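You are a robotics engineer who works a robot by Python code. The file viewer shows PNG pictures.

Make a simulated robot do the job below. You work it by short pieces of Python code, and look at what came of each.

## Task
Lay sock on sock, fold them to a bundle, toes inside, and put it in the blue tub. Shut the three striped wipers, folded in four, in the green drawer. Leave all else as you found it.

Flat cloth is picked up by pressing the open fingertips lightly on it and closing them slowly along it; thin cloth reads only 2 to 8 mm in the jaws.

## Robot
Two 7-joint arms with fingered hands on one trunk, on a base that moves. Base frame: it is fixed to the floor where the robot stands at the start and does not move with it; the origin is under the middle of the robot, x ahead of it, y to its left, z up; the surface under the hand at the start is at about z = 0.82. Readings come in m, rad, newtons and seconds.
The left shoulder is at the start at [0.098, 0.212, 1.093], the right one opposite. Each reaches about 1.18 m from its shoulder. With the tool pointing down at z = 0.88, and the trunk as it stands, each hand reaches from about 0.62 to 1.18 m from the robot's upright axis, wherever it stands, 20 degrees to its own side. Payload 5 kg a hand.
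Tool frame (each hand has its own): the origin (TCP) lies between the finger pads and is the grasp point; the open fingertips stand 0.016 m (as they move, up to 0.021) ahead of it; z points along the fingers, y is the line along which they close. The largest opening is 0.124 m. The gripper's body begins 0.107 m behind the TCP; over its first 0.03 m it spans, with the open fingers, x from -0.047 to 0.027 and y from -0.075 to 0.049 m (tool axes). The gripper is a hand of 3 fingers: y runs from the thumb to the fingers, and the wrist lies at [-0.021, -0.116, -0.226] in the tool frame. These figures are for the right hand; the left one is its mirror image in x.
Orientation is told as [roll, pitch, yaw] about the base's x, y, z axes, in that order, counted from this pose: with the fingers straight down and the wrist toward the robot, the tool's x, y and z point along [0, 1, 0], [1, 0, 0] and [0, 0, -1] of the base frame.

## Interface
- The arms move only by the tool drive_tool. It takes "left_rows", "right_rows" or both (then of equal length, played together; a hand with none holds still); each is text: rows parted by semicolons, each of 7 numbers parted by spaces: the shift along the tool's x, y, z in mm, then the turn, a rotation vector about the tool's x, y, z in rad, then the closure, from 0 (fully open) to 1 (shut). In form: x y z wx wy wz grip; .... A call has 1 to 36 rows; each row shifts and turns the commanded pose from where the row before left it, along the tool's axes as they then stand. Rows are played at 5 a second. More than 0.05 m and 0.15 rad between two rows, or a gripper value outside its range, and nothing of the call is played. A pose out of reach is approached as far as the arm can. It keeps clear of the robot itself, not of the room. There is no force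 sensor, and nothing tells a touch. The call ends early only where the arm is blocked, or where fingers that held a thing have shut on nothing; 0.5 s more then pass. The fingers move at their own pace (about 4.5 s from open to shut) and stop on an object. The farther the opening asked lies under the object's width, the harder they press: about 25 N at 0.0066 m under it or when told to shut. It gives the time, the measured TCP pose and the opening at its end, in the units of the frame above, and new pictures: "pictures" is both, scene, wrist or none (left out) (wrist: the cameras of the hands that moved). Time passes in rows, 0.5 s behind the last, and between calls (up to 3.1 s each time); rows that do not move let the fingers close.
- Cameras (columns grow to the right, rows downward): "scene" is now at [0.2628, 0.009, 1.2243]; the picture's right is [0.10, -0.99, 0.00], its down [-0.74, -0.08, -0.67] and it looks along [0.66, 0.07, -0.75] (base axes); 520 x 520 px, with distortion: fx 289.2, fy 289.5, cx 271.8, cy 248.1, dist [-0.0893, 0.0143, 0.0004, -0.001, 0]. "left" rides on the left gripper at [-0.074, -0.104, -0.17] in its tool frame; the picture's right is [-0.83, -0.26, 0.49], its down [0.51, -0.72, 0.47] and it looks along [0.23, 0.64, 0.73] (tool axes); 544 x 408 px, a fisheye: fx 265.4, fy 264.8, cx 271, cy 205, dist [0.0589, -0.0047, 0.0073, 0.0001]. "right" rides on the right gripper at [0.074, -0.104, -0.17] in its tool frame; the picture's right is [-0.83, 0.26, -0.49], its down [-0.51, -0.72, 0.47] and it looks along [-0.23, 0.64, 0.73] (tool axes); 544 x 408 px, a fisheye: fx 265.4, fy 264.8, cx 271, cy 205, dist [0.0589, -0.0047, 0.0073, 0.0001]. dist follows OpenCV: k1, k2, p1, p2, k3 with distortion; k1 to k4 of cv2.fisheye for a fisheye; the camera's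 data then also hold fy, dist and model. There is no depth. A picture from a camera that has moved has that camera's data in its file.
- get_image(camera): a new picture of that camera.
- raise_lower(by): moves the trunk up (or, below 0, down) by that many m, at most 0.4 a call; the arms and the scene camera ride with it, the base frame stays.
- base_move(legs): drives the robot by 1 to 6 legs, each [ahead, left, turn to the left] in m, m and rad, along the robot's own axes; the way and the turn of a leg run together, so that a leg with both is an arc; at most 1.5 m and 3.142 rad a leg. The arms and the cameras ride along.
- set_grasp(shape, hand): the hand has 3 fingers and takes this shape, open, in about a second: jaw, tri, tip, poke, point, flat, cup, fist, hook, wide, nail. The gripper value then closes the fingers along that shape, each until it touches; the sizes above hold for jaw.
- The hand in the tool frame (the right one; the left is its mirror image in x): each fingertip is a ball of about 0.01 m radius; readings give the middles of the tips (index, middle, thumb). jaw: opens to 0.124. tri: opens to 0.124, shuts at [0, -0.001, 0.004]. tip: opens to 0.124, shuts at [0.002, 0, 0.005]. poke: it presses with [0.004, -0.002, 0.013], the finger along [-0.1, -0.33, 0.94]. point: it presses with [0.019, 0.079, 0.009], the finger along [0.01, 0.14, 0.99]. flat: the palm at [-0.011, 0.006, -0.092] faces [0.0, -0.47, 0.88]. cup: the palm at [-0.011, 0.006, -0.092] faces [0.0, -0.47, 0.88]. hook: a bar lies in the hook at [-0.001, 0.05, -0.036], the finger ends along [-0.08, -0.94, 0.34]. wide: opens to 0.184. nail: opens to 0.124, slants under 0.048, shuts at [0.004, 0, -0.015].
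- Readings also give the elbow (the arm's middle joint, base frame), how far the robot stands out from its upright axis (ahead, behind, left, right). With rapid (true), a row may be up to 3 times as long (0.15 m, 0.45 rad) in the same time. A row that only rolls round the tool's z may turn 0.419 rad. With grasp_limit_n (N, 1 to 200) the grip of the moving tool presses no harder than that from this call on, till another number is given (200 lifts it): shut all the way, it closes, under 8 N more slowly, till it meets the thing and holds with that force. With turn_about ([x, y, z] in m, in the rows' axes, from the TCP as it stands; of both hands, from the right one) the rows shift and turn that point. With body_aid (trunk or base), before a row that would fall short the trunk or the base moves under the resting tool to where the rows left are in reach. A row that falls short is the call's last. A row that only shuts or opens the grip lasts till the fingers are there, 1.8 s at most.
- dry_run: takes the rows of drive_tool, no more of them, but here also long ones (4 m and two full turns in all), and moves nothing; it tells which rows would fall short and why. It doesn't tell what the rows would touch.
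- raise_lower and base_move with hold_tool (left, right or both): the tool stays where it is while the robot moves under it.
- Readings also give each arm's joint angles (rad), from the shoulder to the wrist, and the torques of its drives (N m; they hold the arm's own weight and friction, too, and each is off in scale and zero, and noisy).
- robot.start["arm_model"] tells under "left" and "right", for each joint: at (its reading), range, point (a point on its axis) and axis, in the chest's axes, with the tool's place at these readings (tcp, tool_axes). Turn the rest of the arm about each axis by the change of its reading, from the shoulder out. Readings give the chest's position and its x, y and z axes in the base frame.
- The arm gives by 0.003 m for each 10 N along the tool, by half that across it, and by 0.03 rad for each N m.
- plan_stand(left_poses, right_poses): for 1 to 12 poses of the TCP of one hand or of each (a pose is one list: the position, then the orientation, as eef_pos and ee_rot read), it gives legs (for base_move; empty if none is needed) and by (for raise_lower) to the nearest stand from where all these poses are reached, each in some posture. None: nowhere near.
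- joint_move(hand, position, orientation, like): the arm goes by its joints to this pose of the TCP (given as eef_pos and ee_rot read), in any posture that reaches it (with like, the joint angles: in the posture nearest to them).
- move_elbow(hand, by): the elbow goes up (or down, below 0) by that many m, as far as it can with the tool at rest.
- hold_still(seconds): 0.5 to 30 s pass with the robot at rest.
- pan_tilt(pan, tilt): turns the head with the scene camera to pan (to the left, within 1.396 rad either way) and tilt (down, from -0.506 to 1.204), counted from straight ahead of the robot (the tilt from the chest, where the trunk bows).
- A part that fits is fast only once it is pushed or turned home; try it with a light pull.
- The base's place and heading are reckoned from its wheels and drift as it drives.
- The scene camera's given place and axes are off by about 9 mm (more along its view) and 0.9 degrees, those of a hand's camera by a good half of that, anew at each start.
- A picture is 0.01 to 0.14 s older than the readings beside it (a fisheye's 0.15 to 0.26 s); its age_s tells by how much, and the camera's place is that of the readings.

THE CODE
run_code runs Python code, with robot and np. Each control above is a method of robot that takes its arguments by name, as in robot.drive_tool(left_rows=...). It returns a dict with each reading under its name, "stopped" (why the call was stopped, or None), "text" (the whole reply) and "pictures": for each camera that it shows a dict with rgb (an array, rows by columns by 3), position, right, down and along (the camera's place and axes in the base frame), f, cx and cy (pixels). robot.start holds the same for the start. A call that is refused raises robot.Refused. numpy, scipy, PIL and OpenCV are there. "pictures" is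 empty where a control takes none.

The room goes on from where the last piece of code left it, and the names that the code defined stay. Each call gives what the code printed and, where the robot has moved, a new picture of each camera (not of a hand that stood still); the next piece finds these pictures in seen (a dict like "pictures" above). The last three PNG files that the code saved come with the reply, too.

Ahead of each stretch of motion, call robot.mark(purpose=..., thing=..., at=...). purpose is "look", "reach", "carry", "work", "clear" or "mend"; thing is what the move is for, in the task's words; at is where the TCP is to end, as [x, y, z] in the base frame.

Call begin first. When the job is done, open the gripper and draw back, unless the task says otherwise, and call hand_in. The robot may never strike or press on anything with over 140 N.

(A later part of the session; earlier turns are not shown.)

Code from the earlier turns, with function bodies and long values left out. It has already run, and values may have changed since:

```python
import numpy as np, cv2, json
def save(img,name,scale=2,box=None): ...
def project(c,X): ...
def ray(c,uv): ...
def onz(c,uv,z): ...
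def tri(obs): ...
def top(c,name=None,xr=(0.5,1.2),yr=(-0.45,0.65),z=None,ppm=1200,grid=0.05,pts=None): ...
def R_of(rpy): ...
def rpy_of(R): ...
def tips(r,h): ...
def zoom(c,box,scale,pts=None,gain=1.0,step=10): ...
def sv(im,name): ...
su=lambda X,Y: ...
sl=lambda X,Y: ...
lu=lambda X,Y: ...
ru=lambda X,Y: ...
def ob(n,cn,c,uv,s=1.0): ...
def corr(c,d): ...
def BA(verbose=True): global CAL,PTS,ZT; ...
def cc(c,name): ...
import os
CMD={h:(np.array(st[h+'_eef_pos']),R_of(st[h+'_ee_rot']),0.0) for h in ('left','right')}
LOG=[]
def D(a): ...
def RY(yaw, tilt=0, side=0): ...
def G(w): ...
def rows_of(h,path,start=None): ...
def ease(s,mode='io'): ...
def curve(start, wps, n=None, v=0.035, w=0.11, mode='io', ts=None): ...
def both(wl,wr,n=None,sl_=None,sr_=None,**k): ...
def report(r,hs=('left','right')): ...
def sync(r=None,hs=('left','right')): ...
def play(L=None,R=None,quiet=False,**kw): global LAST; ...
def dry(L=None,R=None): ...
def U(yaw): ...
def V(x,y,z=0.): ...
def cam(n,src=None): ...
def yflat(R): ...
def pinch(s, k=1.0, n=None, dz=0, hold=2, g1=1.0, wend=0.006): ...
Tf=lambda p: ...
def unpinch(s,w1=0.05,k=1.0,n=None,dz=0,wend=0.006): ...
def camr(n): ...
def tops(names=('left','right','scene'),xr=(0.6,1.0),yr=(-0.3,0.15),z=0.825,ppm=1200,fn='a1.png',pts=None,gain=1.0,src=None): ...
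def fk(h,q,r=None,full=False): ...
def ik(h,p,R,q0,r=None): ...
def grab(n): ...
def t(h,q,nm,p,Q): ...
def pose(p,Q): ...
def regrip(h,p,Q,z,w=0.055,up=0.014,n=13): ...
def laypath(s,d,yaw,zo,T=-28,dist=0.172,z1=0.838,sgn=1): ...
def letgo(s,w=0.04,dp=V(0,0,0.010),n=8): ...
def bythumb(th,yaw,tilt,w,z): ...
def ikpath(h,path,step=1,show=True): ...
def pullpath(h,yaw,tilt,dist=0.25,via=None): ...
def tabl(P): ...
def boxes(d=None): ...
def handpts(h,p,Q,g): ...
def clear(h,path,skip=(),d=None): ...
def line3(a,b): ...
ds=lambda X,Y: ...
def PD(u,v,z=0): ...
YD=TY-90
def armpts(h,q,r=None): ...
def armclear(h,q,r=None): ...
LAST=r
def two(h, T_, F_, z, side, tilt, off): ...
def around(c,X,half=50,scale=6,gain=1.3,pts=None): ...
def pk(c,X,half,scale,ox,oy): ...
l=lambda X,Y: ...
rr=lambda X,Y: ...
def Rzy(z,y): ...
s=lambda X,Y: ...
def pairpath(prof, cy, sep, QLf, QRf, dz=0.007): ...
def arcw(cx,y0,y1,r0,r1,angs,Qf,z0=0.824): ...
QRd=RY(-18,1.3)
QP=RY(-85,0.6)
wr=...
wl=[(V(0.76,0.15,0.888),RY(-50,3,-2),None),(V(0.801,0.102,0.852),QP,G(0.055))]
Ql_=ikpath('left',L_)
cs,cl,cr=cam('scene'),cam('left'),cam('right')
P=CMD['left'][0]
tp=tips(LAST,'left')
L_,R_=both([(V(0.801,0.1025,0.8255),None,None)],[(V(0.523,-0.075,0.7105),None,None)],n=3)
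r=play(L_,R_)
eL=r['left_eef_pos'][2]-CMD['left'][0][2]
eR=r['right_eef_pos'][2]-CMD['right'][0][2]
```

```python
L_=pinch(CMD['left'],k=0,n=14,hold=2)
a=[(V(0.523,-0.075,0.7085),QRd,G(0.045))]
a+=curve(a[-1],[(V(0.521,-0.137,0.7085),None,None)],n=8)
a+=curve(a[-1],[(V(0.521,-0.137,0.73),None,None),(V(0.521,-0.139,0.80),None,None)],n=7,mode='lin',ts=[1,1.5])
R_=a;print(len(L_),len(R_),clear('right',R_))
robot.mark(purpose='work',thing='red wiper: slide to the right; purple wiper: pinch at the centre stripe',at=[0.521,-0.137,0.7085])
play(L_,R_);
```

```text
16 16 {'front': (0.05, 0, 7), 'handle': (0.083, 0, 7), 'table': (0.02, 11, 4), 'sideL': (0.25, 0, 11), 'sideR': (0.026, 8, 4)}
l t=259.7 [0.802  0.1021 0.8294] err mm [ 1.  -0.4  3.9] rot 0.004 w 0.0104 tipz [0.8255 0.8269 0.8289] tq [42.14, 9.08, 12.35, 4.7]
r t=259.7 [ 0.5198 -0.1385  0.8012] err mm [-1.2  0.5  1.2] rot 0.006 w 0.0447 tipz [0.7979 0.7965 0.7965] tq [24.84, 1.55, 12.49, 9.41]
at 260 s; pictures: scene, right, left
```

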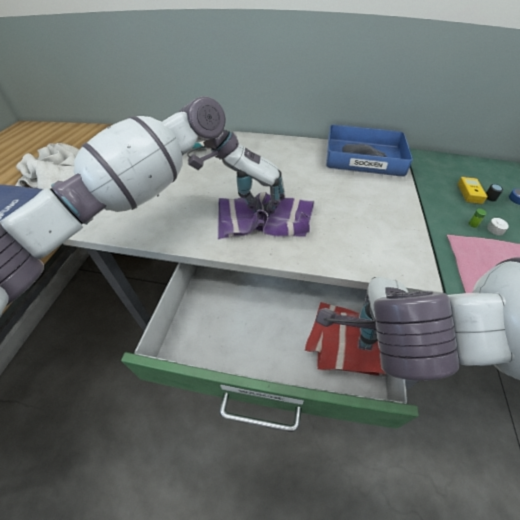

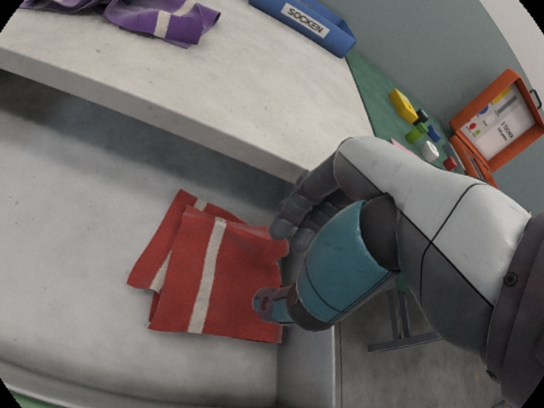

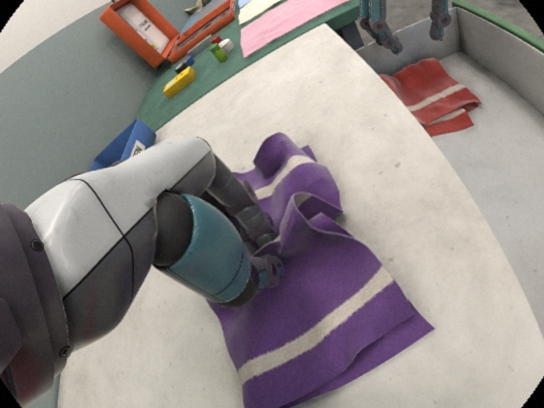

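```python
cs,cl,cr=cam('scene'),cam('left'),cam('right')
sv(np.hstack([zoom(cl,(200,120,450,408),3,gain=1.5),cv2.resize(zoom(cs,(205,170,325,255),8,gain=1.4),None,fx=1,fy=1)[:680].repeat(1,0)[:, :].copy() if False else cv2.copyMakeBorder(zoom(cs,(205,170,325,255),8,gain=1.4),0,864-680,0,0,0)]),'a1.png')
sv(zoom(cr,(10,0,240,60),6,gain=1.5),'a2.png')
```

```text
at 260 s; pictures: a1.png, a2.png
```

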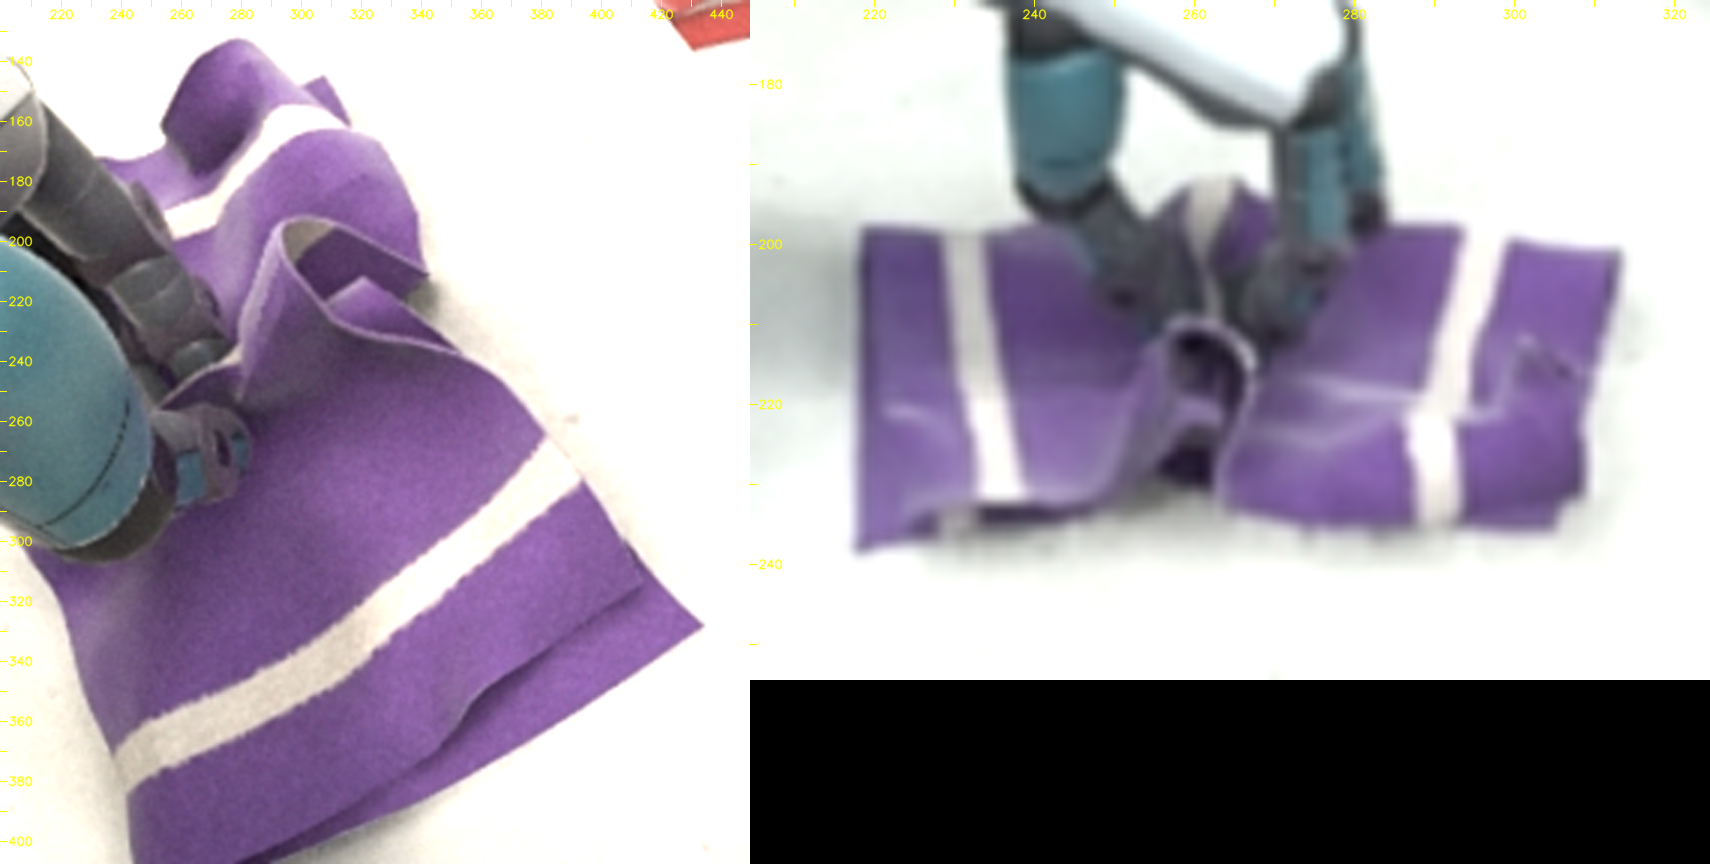

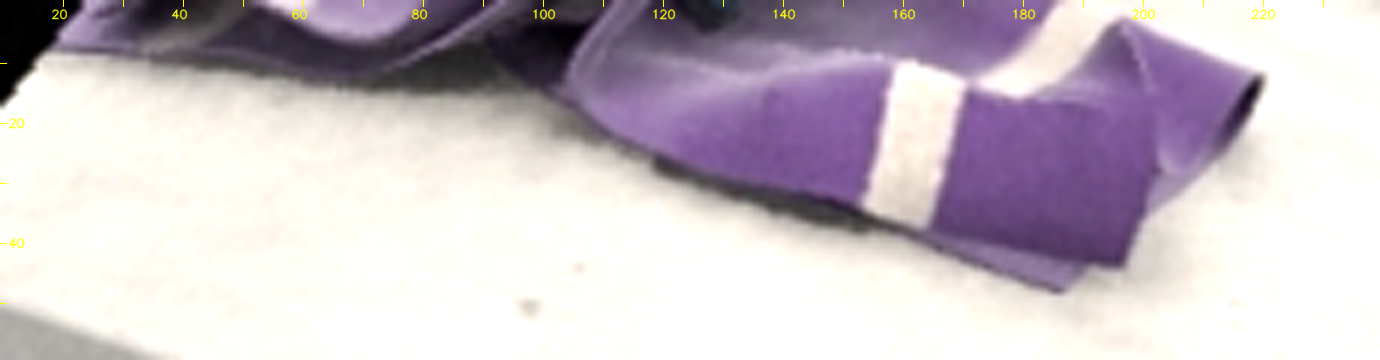

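```python
wl=[(V(0.801,0.1025,0.87),None,None),(V(0.797,0.104,0.95),None,None),(V(0.775,0.115,1.0),RY(-88,0),None)]
wr=[(V(0.535,-0.15,0.88),RY(-8,1),None),(V(0.60,-0.19,0.925),RY(14,3),None),(V(0.66,-0.21,0.94),RY(30,5),G(0.045))]
L_,R_=both(wl,wr,n=12,ts=[1.2,1,1])
ikpath('left',L_);ikpath('right',R_);print(clear('right',R_))
robot.mark(purpose='work',thing='purple striped wiper: second fold (drape)',at=[0.775,0.115,1.0])
play(L_,R_);
```

```text
min [ 1.6   0.62 -1.03  1.43  1.62 -1.47 -0.86] max [ 1.78  0.67 -0.96  1.53  1.73 -1.28 -0.74] err 0.0
  min [ 1.96  0.88 -2.13  2.2  -2.58  0.72 -2.4 ] max [ 2.53  1.16 -1.86  2.51 -2.02  1.67 -1.17] err 0.006
{'front': (0.083, 0, 6), 'handle': (0.161, 0, 2), 'table': (0.033, 0, 3), 'sideL': (0.357, 0, 11), 'sideR': (0.041, 0, 1)}
l t=260.7 [0.8019 0.1021 0.8427] err mm [  26.9  -12.9 -157.3] rot 0.054 w 0.0087 tipz [0.8388 0.8395 0.8423] tq [46.37, 7.47, 15.57, 4.7]
r t=260.7 [ 0.5231 -0.139   0.8285] err mm [-136.9   71.  -111.5] rot 0.783 w 0.0447 tipz [0.825  0.8237 0.824 ] tq [25.62, 1.24, 12.53, 8.51]
at 261 s; pictures: scene, right, left
```

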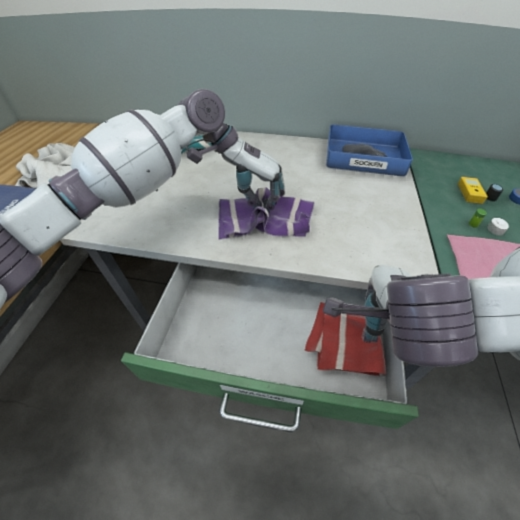

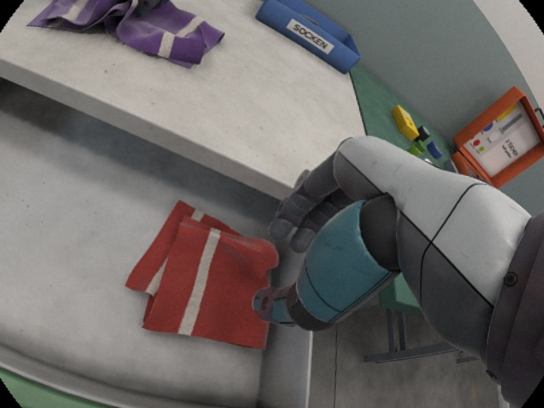

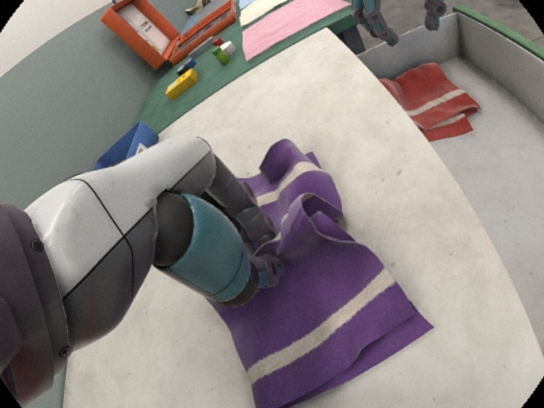

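```python
print(LAST['text'][:500]);sync()
print(CMD['left'],CMD['right'],LAST['right_joint angles'])
CMD['left']=(CMD['left'][0],CMD['left'][1],1.0)
wl=[(V(0.801,0.1025,0.885),QP,None),(V(0.797,0.104,0.95),None,None),(V(0.775,0.115,1.0),RY(-88,0),None)]
wr=[(V(0.562,-0.15,0.868),RY(-14,-6),None),(V(0.62,-0.185,0.905),RY(4,-5),None),(V(0.68,-0.21,0.93),RY(28,0),G(0.045))]
L_,R_=both(wl,wr,n=12,ts=[1.1,1,1])
ikpath('left',L_);ikpath('right',R_);print(clear('right',R_));dry(L_,R_);
```

```text
time: 260.7
left_eef_pos: [0.8019, 0.1021, 0.8427]
left_ee_rot: [0.002, -0.007, -1.482]
left_gripper_width: 0.0087
left_shape: jaw
left_fingertips: [[-0.0081, 0.014, 0.004], [0.0148, 0.0117, 0.0033], [-0.0008, -0.0068, 0.0004]]
left_joint angles: [1.616, 0.623, -1.019, 1.44, 1.616, -1.292, -0.843]
left_joint torques: [46.37, 7.47, 15.57, 4.7, 0.93, 0.61, 0.01]
left_elbow: [0.4479, 0.4661, 1.0069]
right_eef_pos: [0.5231, -0.139, 0.8285]
right_ee_rot: [-0.002, -0.021, -0.257]
right_gripper_width: 
(array([0.8019, 0.1021, 0.8427]), array([[ 0.9961,  0.0887,  0.0026],
       [ 0.0887, -0.996 , -0.0068],
       [ 0.002 ,  0.007 , -1.    ]]), 1.0) (array([ 0.5231, -0.139 ,  0.8285]), array([[ 0.2542,  0.9669,  0.0198],
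       [ 0.9671, -0.2541, -0.0073],
       [-0.002 ,  0.021 , -0.9998]]), 0.6370967741935484) [1.984, 0.899, -1.85, 2.512, -2.553, 1.655, -1.21]
  min [ 1.62  0.62 -1.02  1.44  1.62 -1.47 -0.84] max [ 1.78  0.66 -0.96  1.54  1.72 -1.3  -0.74] err 0.0
  min [ 2.    0.9  -1.83  2.12 -2.51  0.93 -2.51] max [ 2.18  1.14 -1.71  2.5  -1.96  1.64 -1.23] err 0.0
{'front': (0.099, 0, 2), 'handle': (0.177, 0, 2), 'table': (0.033, 3, 0), 'sideL': (0.373, 0, 11), 'sideR': (0.057, 0, 1)}
every row is in reach
left fingertips at the last pose, as now bent (base frame): [[0.767, 0.101, 0.997], [0.79, 0.104, 0.998], [0.774, 0.122, 1.0]]
right fingertips at the last pose, as now bent (base frame): [[0.705, -0.189, 0.925], [0.716, -0.21, 0.924], [0.651, -0.226, 0.925]]
at 261 s; pictures: scene
```

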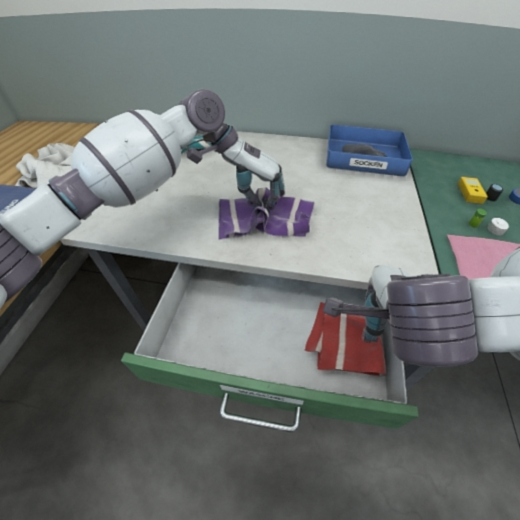

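```python
play(L_,R_);
```

```text
l t=263.5 [0.7748 0.1159 1.001 ] err mm [-0.2  0.9  1. ] rot 0.004 w 0.0084 tipz [0.997  0.9977 1.0006] tq [47.64, 4.87, 16.76, 3.37]
r t=263.5 [ 0.6806 -0.211   0.9293] err mm [ 0.6 -1.  -0.7] rot 0.004 w 0.0447 tipz [0.9251 0.9237 0.9256] tq [26.85, -1.87, 17.5, 4.2]
at 264 s; pictures: scene, right, left
```

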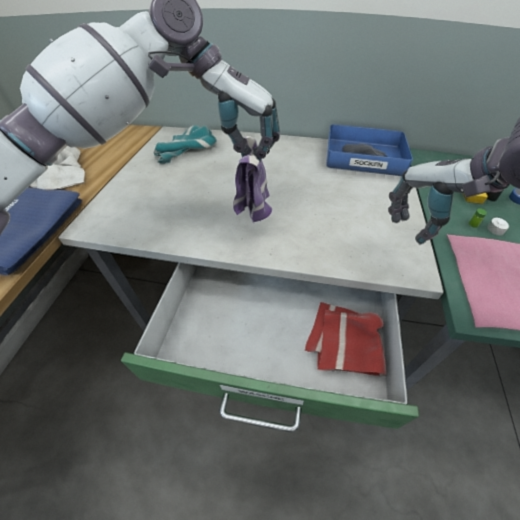

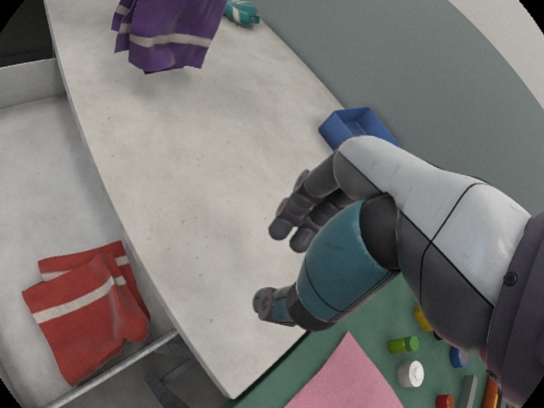

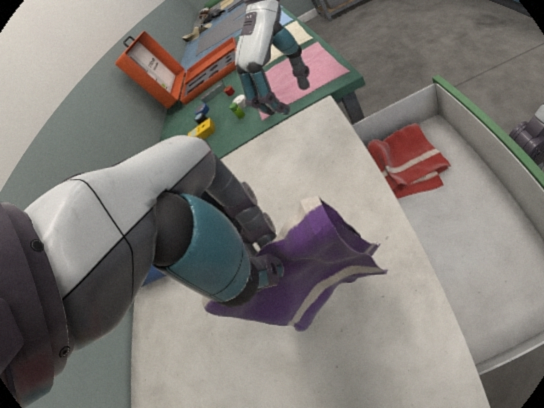

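```python
cs,cl,cr=cam('scene'),cam('left'),cam('right')
sv(np.hstack([zoom(cl,(195,180,405,345),4,gain=1.6),cv2.copyMakeBorder(zoom(cs,(220,145,290,227),8,gain=1.5),0,660-656,0,0,0)]),'a1.png')
sv(zoom(cr,(95,0,245,90),8,gain=1.7),'a2.png')
```

```text
at 264 s; pictures: a1.png, a2.png
```

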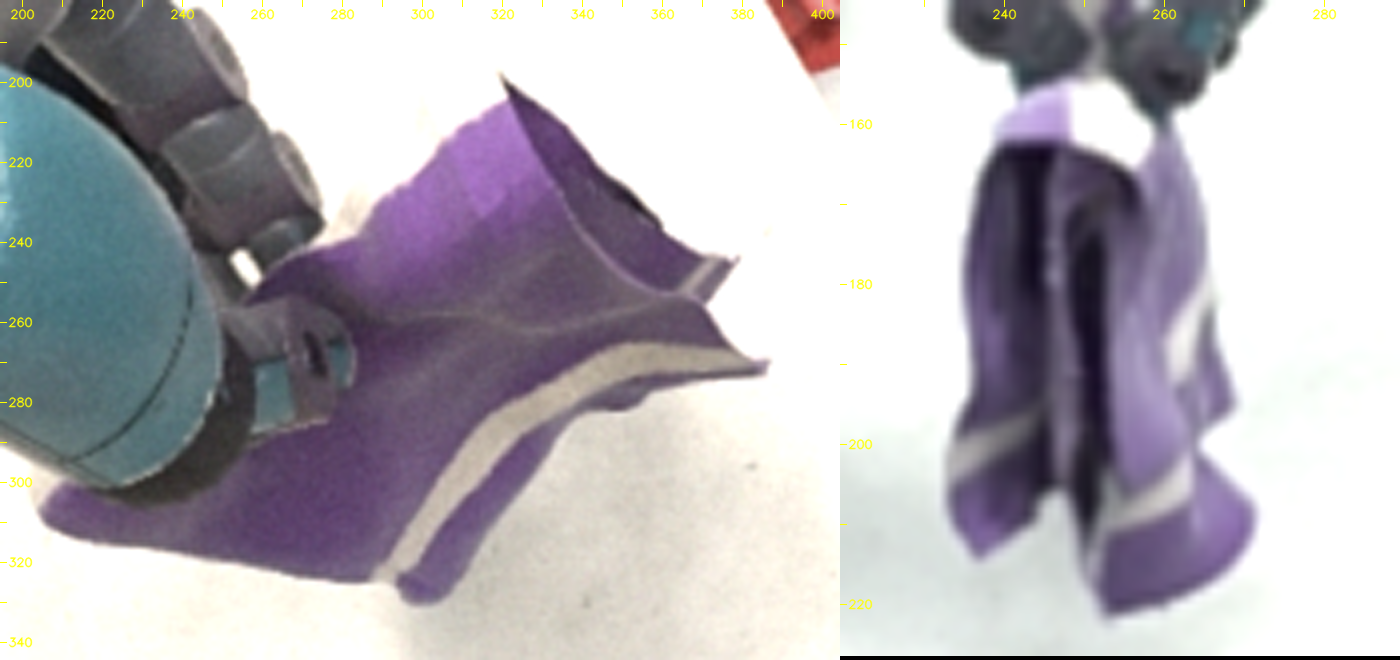

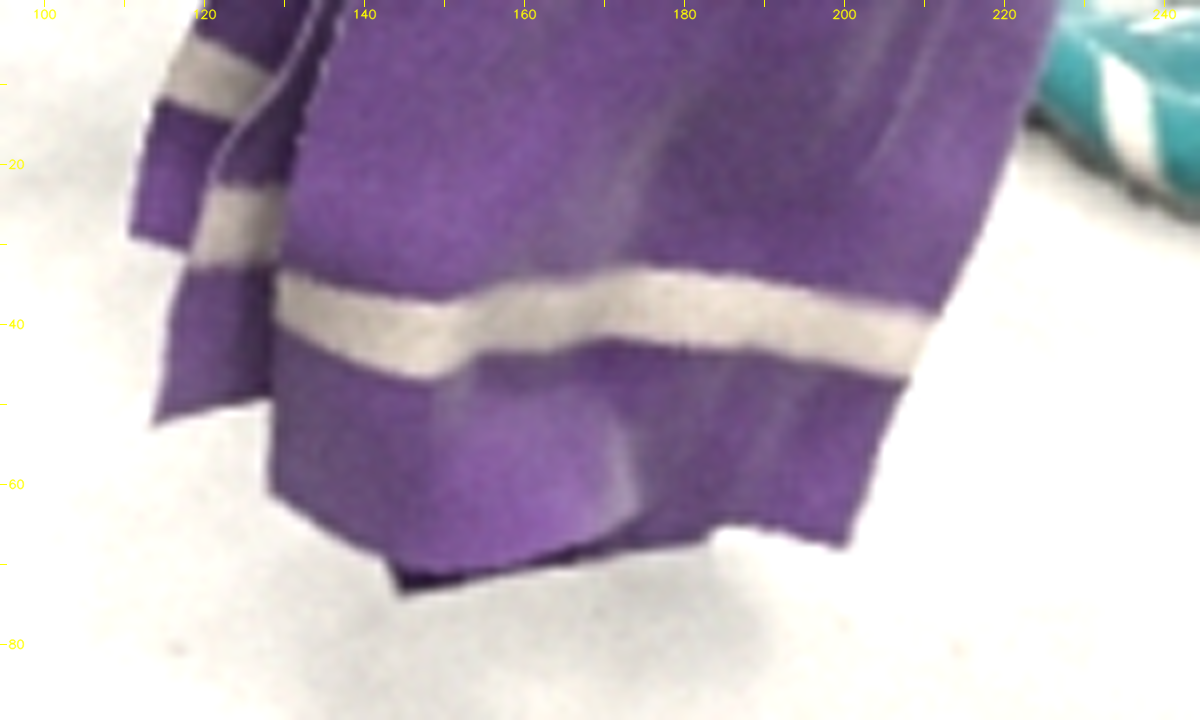

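```python
print('R outer near',tri([(cs,(252.5,221.5)),(cr,(128,61))]))
print('R far',tri([(cs,(268.5,195)),(cr,(200,68))]))
print('L outer near',tri([(cs,(236.5,214)),(cr,(110,29)),(cl,(386,271))]))
print('L inner near',tri([(cl,(379,243)),(cr,(113,53))]))
print('R inner near',tri([(cs,(252.5,221.5)),(cr,(144,74))]))
print('L far ray',onz(cl,[(302,330)],0.875),onz(cl,[(302,330)],0.865))
print('ridge near',tri([(cs,(252,163)),(cl,(319,197))]))
top(cs,'a1.png',xr=(0.38,0.70),yr=(-0.26,0.32),z=0.70,ppm=2000)
print(tabl(onz(cs,[(305.5,350),(321,303),(318,369),(385,374)],0.70)))
```

```text
R outer near (array([0.7118, 0.1065, 0.8776]), [0.0, 0.0])
R far (array([0.8235, 0.0833, 0.8676]), [0.001, 0.001])
L outer near (array([0.6928, 0.1361, 0.9123]), [0.0009, 0.0012, 0.0005])
L inner near (array([0.6855, 0.0998, 0.8983]), [0.0003, 0.0003])
R inner near (array([0.7461, 0.113 , 0.8449]), [0.0003, 0.0003])
L far ray [[0.8093 0.1473 0.875 ]] [[0.813  0.1449 0.865 ]]
ridge near (array([0.712, 0.101, 1.024]), [0.0001, 0.0001])
[[-0.1218 -0.0704  0.7   ]
 [ 0.003  -0.0961  0.7   ]
 [-0.1588 -0.1006  0.7   ]
 [-0.1478 -0.2412  0.7   ]]
at 264 s; pictures: a1.png
```

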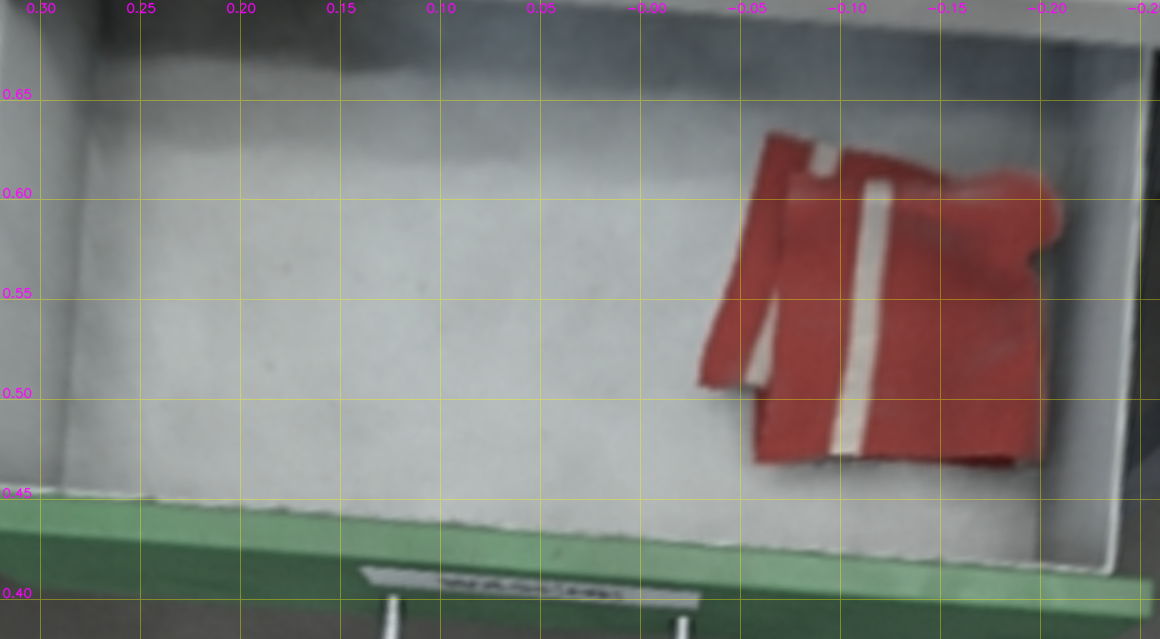

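```python
for r in LOG:
    p=np.array(r['left_eef_pos'])
    if p[0]<0.62 and r['time']>100 and 'left_joint angles' in r: print(r['time'],p,np.round(r['left_ee_rot'],2),r['left_joint angles'],r['left_elbow'],armclear('left',r['left_joint angles'],r)['front'])
u0=-0.105
def laywps(u0,prof,yaw=YD):
    return [(PD(u0,v,z),RY(yaw,t),None) for v,z,t in prof]
print(YD)
wl=[(V(0.66,0.165,1.005),RY(-91,0),None)]+laywps(u0,[(0.18,0.945,-3),(0.168,0.868,-8),(0.12,0.826,-13),(0.06,0.79,-15),(-0.01,0.75,-13),(-0.072,0.723,-8)],-94)
L_=curve(CMD['left'],wl,v=0.03)
Q_=ikpath('left',L_);print(len(L_),clear('left',L_));print([armclear('left',q)['front'] for q in Q_[::2]],armclear('left',Q_[-1]));dry(L_);
```

```text
129.7 [0.5591 0.0366 0.7285] [ 0.02 -1.26 -0.09] [0.756, 0.675, -1.307, 1.988, -1.6, -1.29, 1.866] [0.1749, 0.4829, 0.799] (0.078, 8)
139.4 [0.6098 0.0329 0.7115] [ 0.02 -1.26 -0.09] [0.815, 0.632, -1.29, 1.881, -1.573, -1.255, 1.923] [0.2009, 0.467, 0.7947] (0.031, 8)
141.0 [0.5671 0.0362 0.7106] [ 0.02 -1.26 -0.09] [0.766, 0.66, -1.316, 1.937, -1.609, -1.299, 1.902] [0.179, 0.4781, 0.7959] (0.071, 8)
143.3 [0.4033 0.0496 0.7119] [ 0.01 -1.26 -0.08] [0.559, 0.737, -1.426, 2.07, -1.829, -1.456, 1.852] [0.0939, 0.5072, 0.8051] (0.235, 8)
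144.7 [0.3516 0.0539 0.7121] [ 0.   -1.26 -0.08] [0.501, 0.75, -1.473, 2.084, -1.908, -1.511, 1.843] [0.0699, 0.512, 0.81] (0.286, 8)
150.0 [0.322  0.0392 0.8188] [ 0.03 -1.33 -0.02] [0.449, 0.719, -1.489, 2.285, -2.014, -1.522, 1.595] [0.049, 0.4999, 0.801] (0.312, 8)
171.0 [0.516  0.0198 0.7846] [ 0.    0.32 -1.64] [1.295, 0.572, -0.991, 2.142, 1.133, -1.642, -0.358] [0.382, 0.4461, 0.891] (0.146, 2)
173.5 [ 0.506  -0.1323  0.7224] [ 0.01 -0.02 -1.65] [1.141, 0.401, -1.011, 1.998, 1.044, -1.314, -0.45] [0.3531, 0.3701, 0.82] (0.059, 1)
175.1 [ 0.5294 -0.1277  0.7216] [ 0.   -0.02 -1.89] [1.222, 0.374, -1.025, 1.869, 1.239, -1.37, -0.728] [0.384, 0.3579, 0.839] (0.066, 1)
176.4 [ 0.5303 -0.1287  0.7212] [ 0.   -0.01 -1.88] [1.489, 0.471, -1.351, 1.869, 1.4, -1.098, -0.651] [0.445, 0.398, 0.931] (0.155, 1)
179.9 [ 0.5047 -0.0582  0.7995] [ 0.   -0.01 -1.96] [1.545, 0.621, -1.279, 2.054, 1.531, -1.19, -0.67] [0.4322, 0.4619, 0.9718] (0.208, 2)
181.6 [ 0.4698 -0.0348  0.7071] [ 0.   -0.01 -2.09] [1.438, 0.653, -1.36, 2.019, 1.496, -1.157, -0.892] [0.4, 0.4739, 0.938] (0.152, 3)
182.3 [ 0.4697 -0.0352  0.7044] [ 0.   -0.01 -2.09] [1.431, 0.653, -1.358, 2.018, 1.496, -1.148, -0.901] [0.3979, 0.475, 0.9358] (0.15, 3)
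184.3 [ 0.4783 -0.0275  0.7041] [ 0.   -0.03 -1.93] [1.403, 0.7, -1.34, 2.042, 1.436, -1.068, -0.768] [0.3819, 0.493, 0.9378] (0.15, 4)
185.9 [0.4989 0.0039 0.7853] [ 0.   -0.02 -1.75] [1.477, 0.794, -1.257, 2.157, 1.445, -1.089, -0.545] [0.3778, 0.5289, 0.9801] (0.21, 4)
188.0 [ 0.4794 -0.0178  0.7057] [-0.16 -0.04 -2.24] [1.478, 0.593, -1.365, 1.868, 1.7, -1.332, -1.052] [0.4219, 0.4501, 0.942] (0.16, 3)
190.0 [ 0.4848 -0.0046  0.7047] [-0.12 -0.07 -2.44] [1.491, 0.578, -1.367, 1.831, 1.747, -1.429, -1.257] [0.427, 0.4441, 0.9438] (0.162, 2)
191.9 [0.4998 0.0516 0.8209] [ 0.   -0.02 -1.74] [1.51, 0.902, -1.211, 2.199, 1.56, -1.108, -0.6] [0.3551, 0.5659, 1.011] (0.248, 4)
-94.1
  min [ 1.37  0.61 -1.22  1.59  1.17 -1.47 -0.72] max [ 1.77  1.15 -0.88  2.17  1.86 -1.25 -0.38] err 0.0
21 {'front': (0.102, 20, 7), 'handle': (0.123, 18, 0), 'table': (0.053, 20, 8), 'sideL': (0.093, 11, 2), 'sideR': (0.094, 20, 4)}
[(0.338, 10), (0.348, 10), (0.365, 10), (0.389, 3), (0.382, 5), (0.329, 5), (0.275, 5), (0.231, 4), (0.194, 3), (0.166, 3), (0.148, 2)] {'front': (0.148, 2), 'handle': (0.255, 5), 'table': (0.162, 8), 'sideL': (0.158, 3), 'sideR': (0.312, 8)}
every row is in reach
left fingertips at the last pose, as now bent (base frame): [[0.514, -0.046, 0.718], [0.537, -0.046, 0.72], [0.523, -0.026, 0.724]]
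at 264 s; pictures: scene
```

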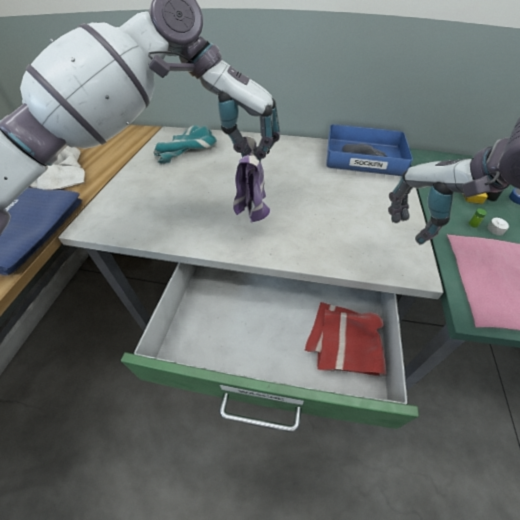

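```python
robot.mark(purpose='carry',thing='purple striped wiper into the green drawer',at=list(map(float,PD(u0,-0.072,0.723).round(3))))
L_=curve(CMD['left'],wl,n=23)
k=[i for i,s in enumerate(L_) if s[0][2]<0.87][0];print(k,L_[k][0])
r=play(L_[:k+1])
Q_=ikpath('left',L_[k+1:]);cl_=armclear('left',Q_[-1])['front'];print(armclear('left',r['left_joint angles'])['front'],cl_,r['left_elbow'])
if cl_[0]>0.125:
    r=play(L_[k+1:]);print(armclear('left',r['left_joint angles']),r['left_elbow'])
```

```text
12 [0.5405 0.1945 0.8529]
l t=267.5 [0.5399 0.1954 0.8533] err mm [-0.6  0.9  0.4] rot 0.003 w 0.0084 tipz [0.847  0.8488 0.854 ] tq [29.83, 17.79, 16.0, 3.74]
  min [ 1.38  0.61 -1.22  2.04  1.18 -1.37 -0.58] max [ 1.47  0.99 -1.06  2.17  1.5  -1.25 -0.38] err 0.0
(0.306, 5) (0.148, 2) [0.297, 0.618, 1.0441]
l t=270.2 [ 0.523  -0.0335  0.7244] err mm [-1.1  0.8  1.4] rot 0.006 w 0.0081 tipz [0.719  0.7202 0.725 ] tq [33.4, 5.56, 13.98, 7.09]
{'front': (0.149, 3), 'handle': (0.256, 5), 'table': (0.164, 8), 'sideL': (0.16, 3), 'sideR': (0.313, 8)} [0.3941, 0.4599, 0.916]
at 270 s; pictures: scene, left
```

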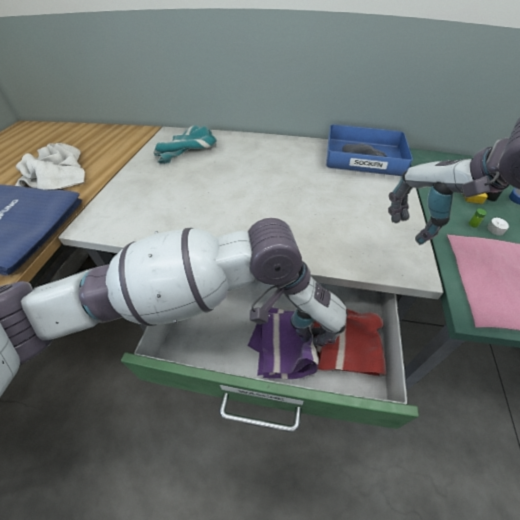

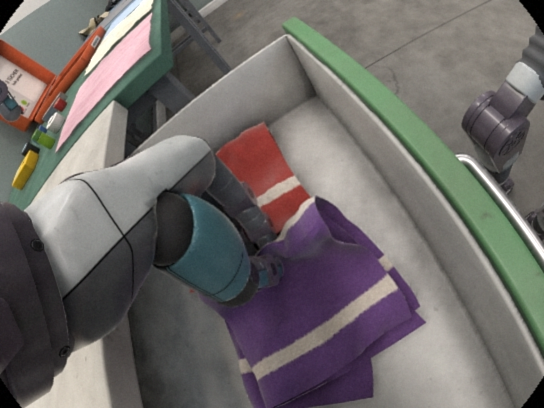

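```python
cs,cl,cr=cam('scene'),cam('left'),grab('right')
sv(np.hstack([zoom(cl,(190,180,440,408),4,gain=1.7),cv2.copyMakeBorder(zoom(cs,(235,295,335,390),8,gain=1.5),0,912-760,0,0,0)]),'a1.png')
top(cl,'a2.png',xr=(0.40,0.66),yr=(-0.12,0.18),z=0.70,ppm=2500)
sv(cv2.resize(cr['rgb'],None,fx=2,fy=2),'a3.png')
```

```text
at 270 s; pictures: a1.png, a2.png, a3.png
```

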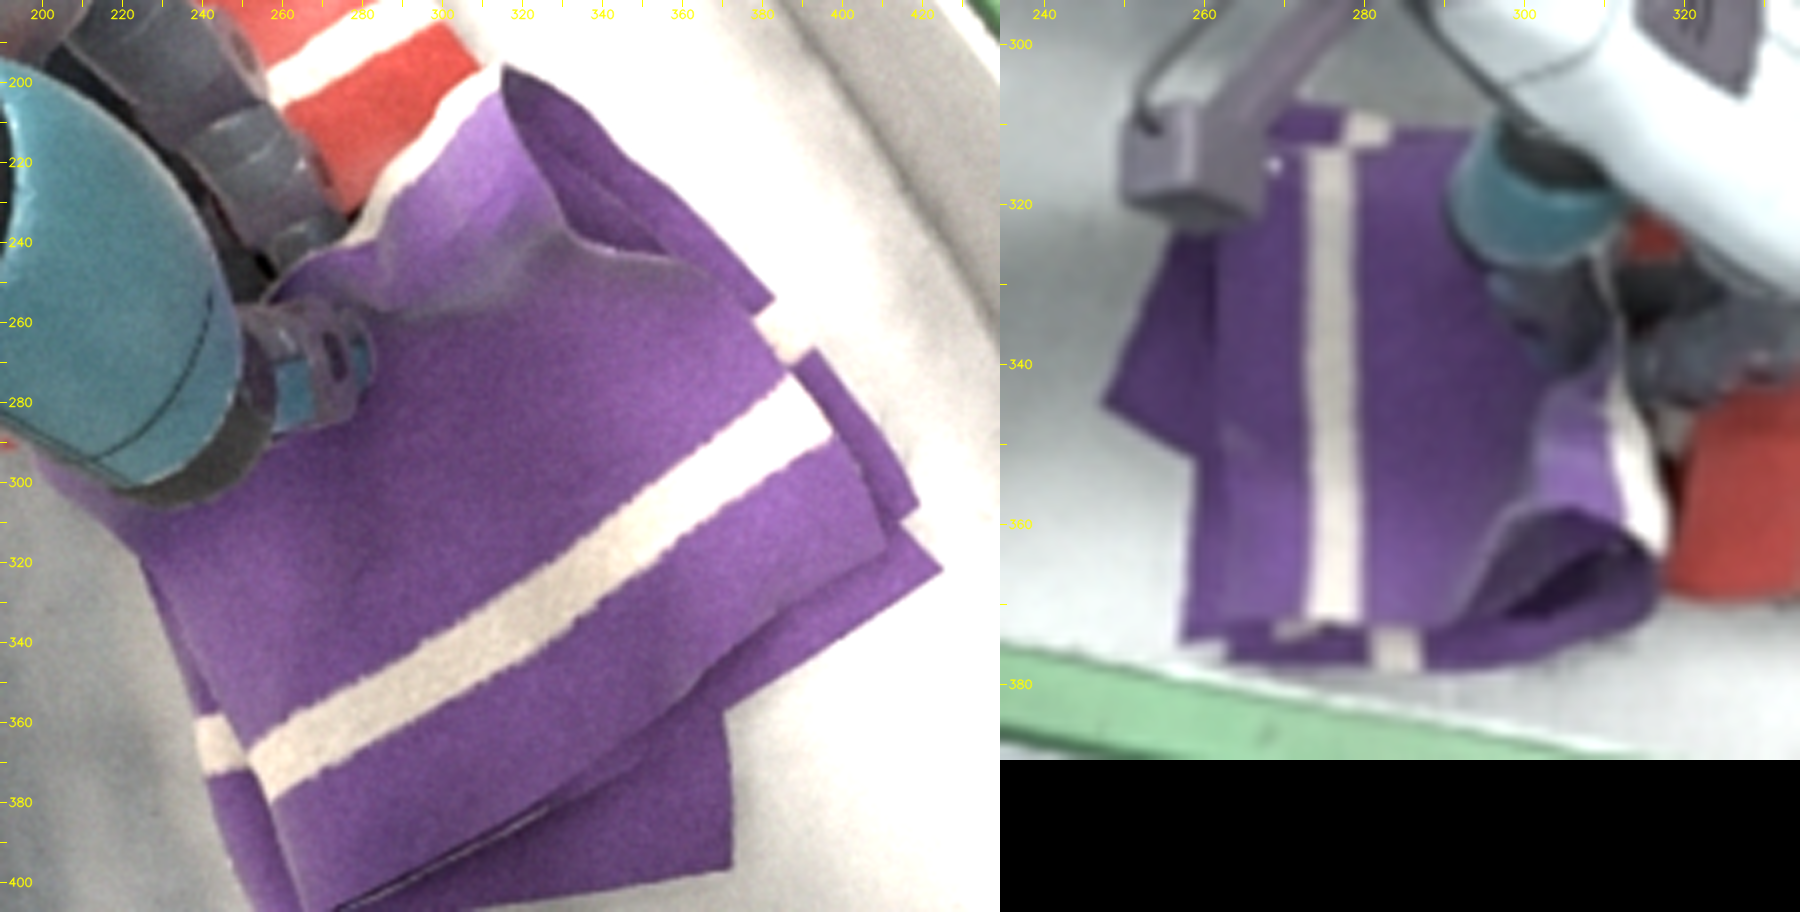

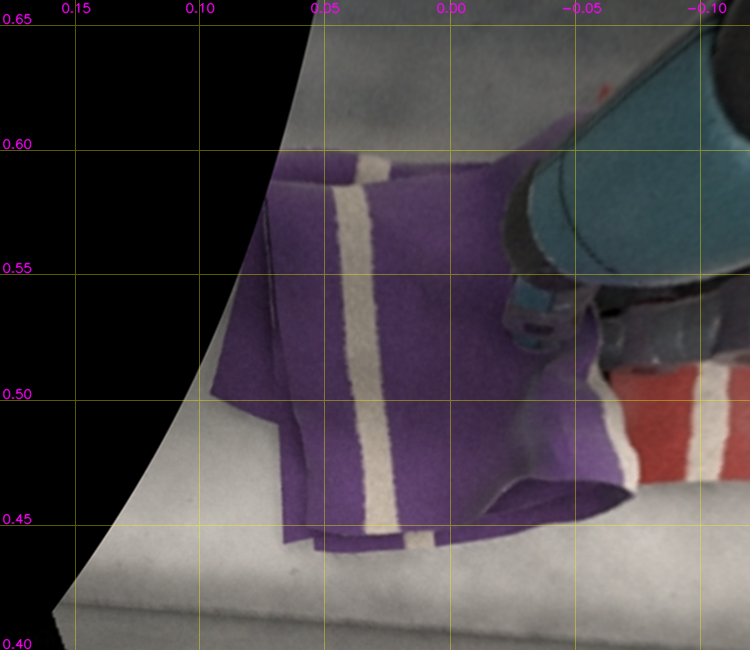

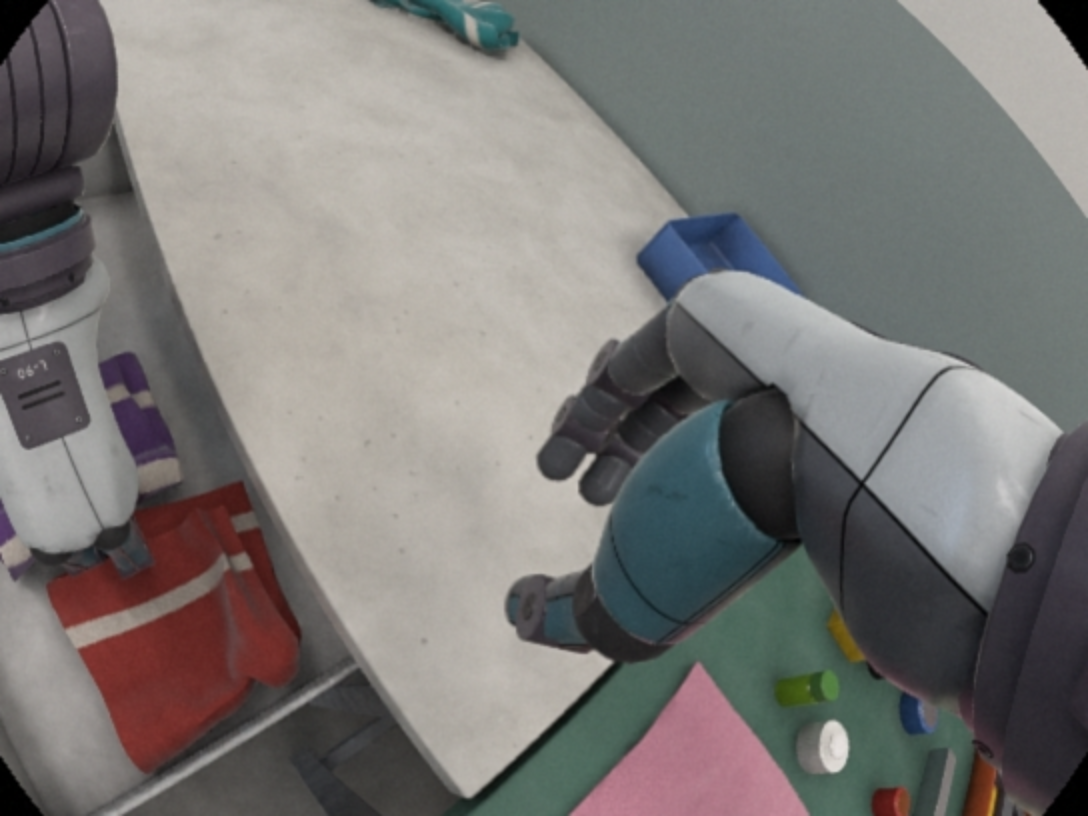

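```python
T_=V(0.508,0.082);F_=V(0.583,0.058)
s0=CMD['left']
a=letgo(s0,w=0.04,dp=V(0,0,0.012),n=8)
for yaw in (-12,-20):
    Qs=RY(yaw,2.0);w0=0.058
    sp=bythumb(T_,yaw,2.0,w0,0.735)
    b=curve(a[-1],[(V(0.525,-0.025,0.775),RY(-88,-4),G(0.045)),(V(0.53,0.02,0.785),RY(-55,0),G(0.052)),(sp[0]+V(-0.004,0,0.025),RY(yaw-8,2),G(w0)),sp])
    c=[bythumb(T_,yaw,2,w0,0.70),bythumb(T_-U(yaw)*0.045,yaw,2,w0+0.045,0.70)]
    Q_=ikpath('left',a+b+c);print(yaw,len(b),sp[0],clear('left',a+b),clear('left',c));print([armclear('left',q)['front'][0] for q in Q_[::2]],armclear('left',Q_[-1]))
dry(a+b);
```

```text
min [ 0.91  0.61 -1.22  2.04  0.18 -1.47 -0.38] max [ 1.39  0.82 -0.94  2.37  1.2  -1.2   0.98] err 0.0
-12 14 [0.5471 0.0737 0.735 ] {'front': (0.059, 21, 7), 'handle': (0.1, 21, 6), 'table': (0.004, 21, 4), 'sideL': (0.164, 21, 8), 'sideR': (0.084, 7, 4)} {'front': (0.028, 1, 7), 'handle': (0.056, 1, 7), 'table': (0.019, 0, 4), 'sideL': (0.149, 1, 8), 'sideR': (0.214, 0, 11)}
[0.149, 0.151, 0.152, 0.154, 0.167, 0.176, 0.178, 0.176, 0.173, 0.163, 0.144, 0.115] {'front': (0.122, 6), 'handle': (0.197, 7), 'table': (0.246, 8), 'sideL': (0.136, 5), 'sideR': (0.349, 8)}
  min [ 0.92  0.61 -1.22  2.04  0.26 -1.37 -0.38] max [ 1.39  0.84 -0.95  2.36  1.2  -1.2   0.87] err 0.0
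-20 13 [0.5456 0.0683 0.735 ] {'front': (0.06, 20, 7), 'handle': (0.1, 20, 6), 'table': (0.006, 20, 4), 'sideL': (0.165, 20, 8), 'sideR': (0.084, 7, 4)} {'front': (0.029, 1, 7), 'handle': (0.058, 1, 7), 'table': (0.021, 0, 4), 'sideL': (0.146, 1, 9), 'sideR': (0.224, 0, 11)}
[0.149, 0.151, 0.152, 0.154, 0.167, 0.176, 0.178, 0.176, 0.173, 0.16, 0.139, 0.124] {'front': (0.124, 6), 'handle': (0.2, 8), 'table': (0.24, 8), 'sideL': (0.138, 5), 'sideR': (0.361, 8)}
every row is in reach
left fingertips at the last pose, as now bent (base frame): [[0.555, 0.057, 0.733], [0.561, 0.079, 0.734], [0.538, 0.071, 0.735]]
at 270 s; pictures: scene
```

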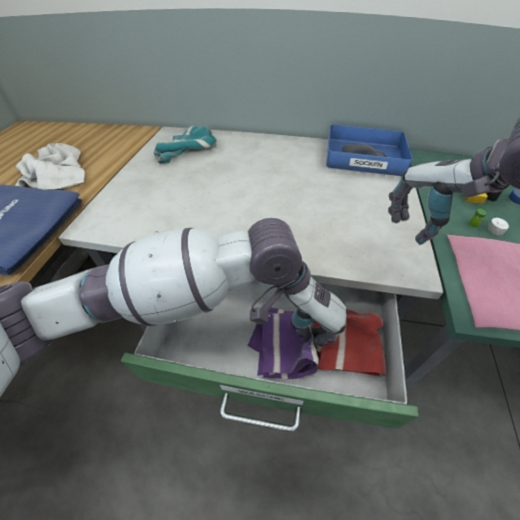

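```python
yaw=-21;w0=0.055
sp=bythumb(T_,yaw,2.0,w0,0.728)
b=curve(a[-1],[(V(0.523,-0.025,0.772),RY(-88,-4),G(0.045)),(V(0.52,0.02,0.78),RY(-55,0),G(0.05)),(V(0.524,0.058,0.76),RY(yaw-8,2),G(w0)),(sp[0]+V(-0.008,0,0),sp[1],sp[2])],n=14)
print(clear('left',a+b))
robot.mark(purpose='clear',thing='purple striped wiper: let go in the drawer',at=list(map(float,a[-1][0].round(3))))
play(a,quiet=True)
robot.mark(purpose='reach',thing='purple striped wiper: stray corner',at=list(map(float,b[-1][0].round(3))))
r=play(b);print(armclear('left',r['left_joint angles']),r['left_elbow'])
```

```text
{'front': (0.048, 20, 7), 'handle': (0.09, 21, 6), 'table': (0.017, 21, 4), 'sideL': (0.163, 21, 8), 'sideR': (0.084, 7, 4)}
l t=275.4 [0.5357 0.0688 0.7297] err mm [-0.2  0.6  1.7] rot 0.009 w 0.0534 tipz [0.7257 0.7258 0.7258] tq [23.82, 14.85, 10.86, 8.99]
{'front': (0.14, 5), 'handle': (0.227, 7), 'table': (0.243, 8), 'sideL': (0.152, 5), 'sideR': (0.373, 8)} [0.2521, 0.5331, 0.8711]
at 275 s; pictures: scene, left
```

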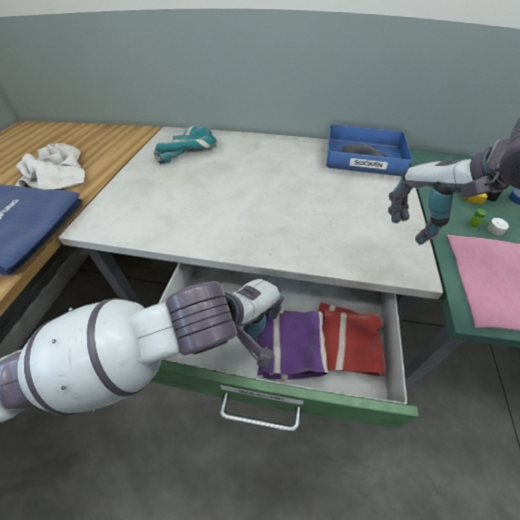

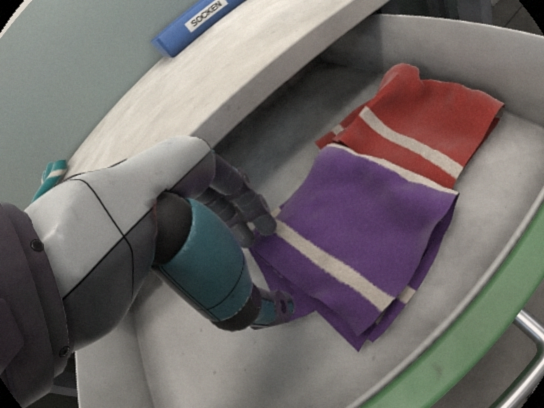

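```python
cs,cl=cam('scene'),cam('left')
tp=tips(LAST,'left');print(tp)
tgt=bythumb(T_,yaw,2.0,w0,0.70)[0];tp2=tp+(tgt-CMD['left'][0])
sv(np.clip(top(cl,'tmp.png',xr=(0.40,0.66),yr=(-0.22,0.16),z=0.698,ppm=3000,pts=tp2)*1.6,0,255).astype(np.uint8),'a1.png');os.remove('tmp.png')
sv(zoom(cl,(230,50,510,360),4,gain=1.6),'a2.png');print(tp2)
```

```text
[[0.5666 0.0471 0.7257]
 [0.5763 0.0705 0.7258]
 [0.4998 0.0821 0.7258]]
[[0.5746 0.0471 0.6977]
 [0.5843 0.0705 0.6978]
 [0.5078 0.0821 0.6978]]
at 275 s; pictures: a1.png, a2.png
```

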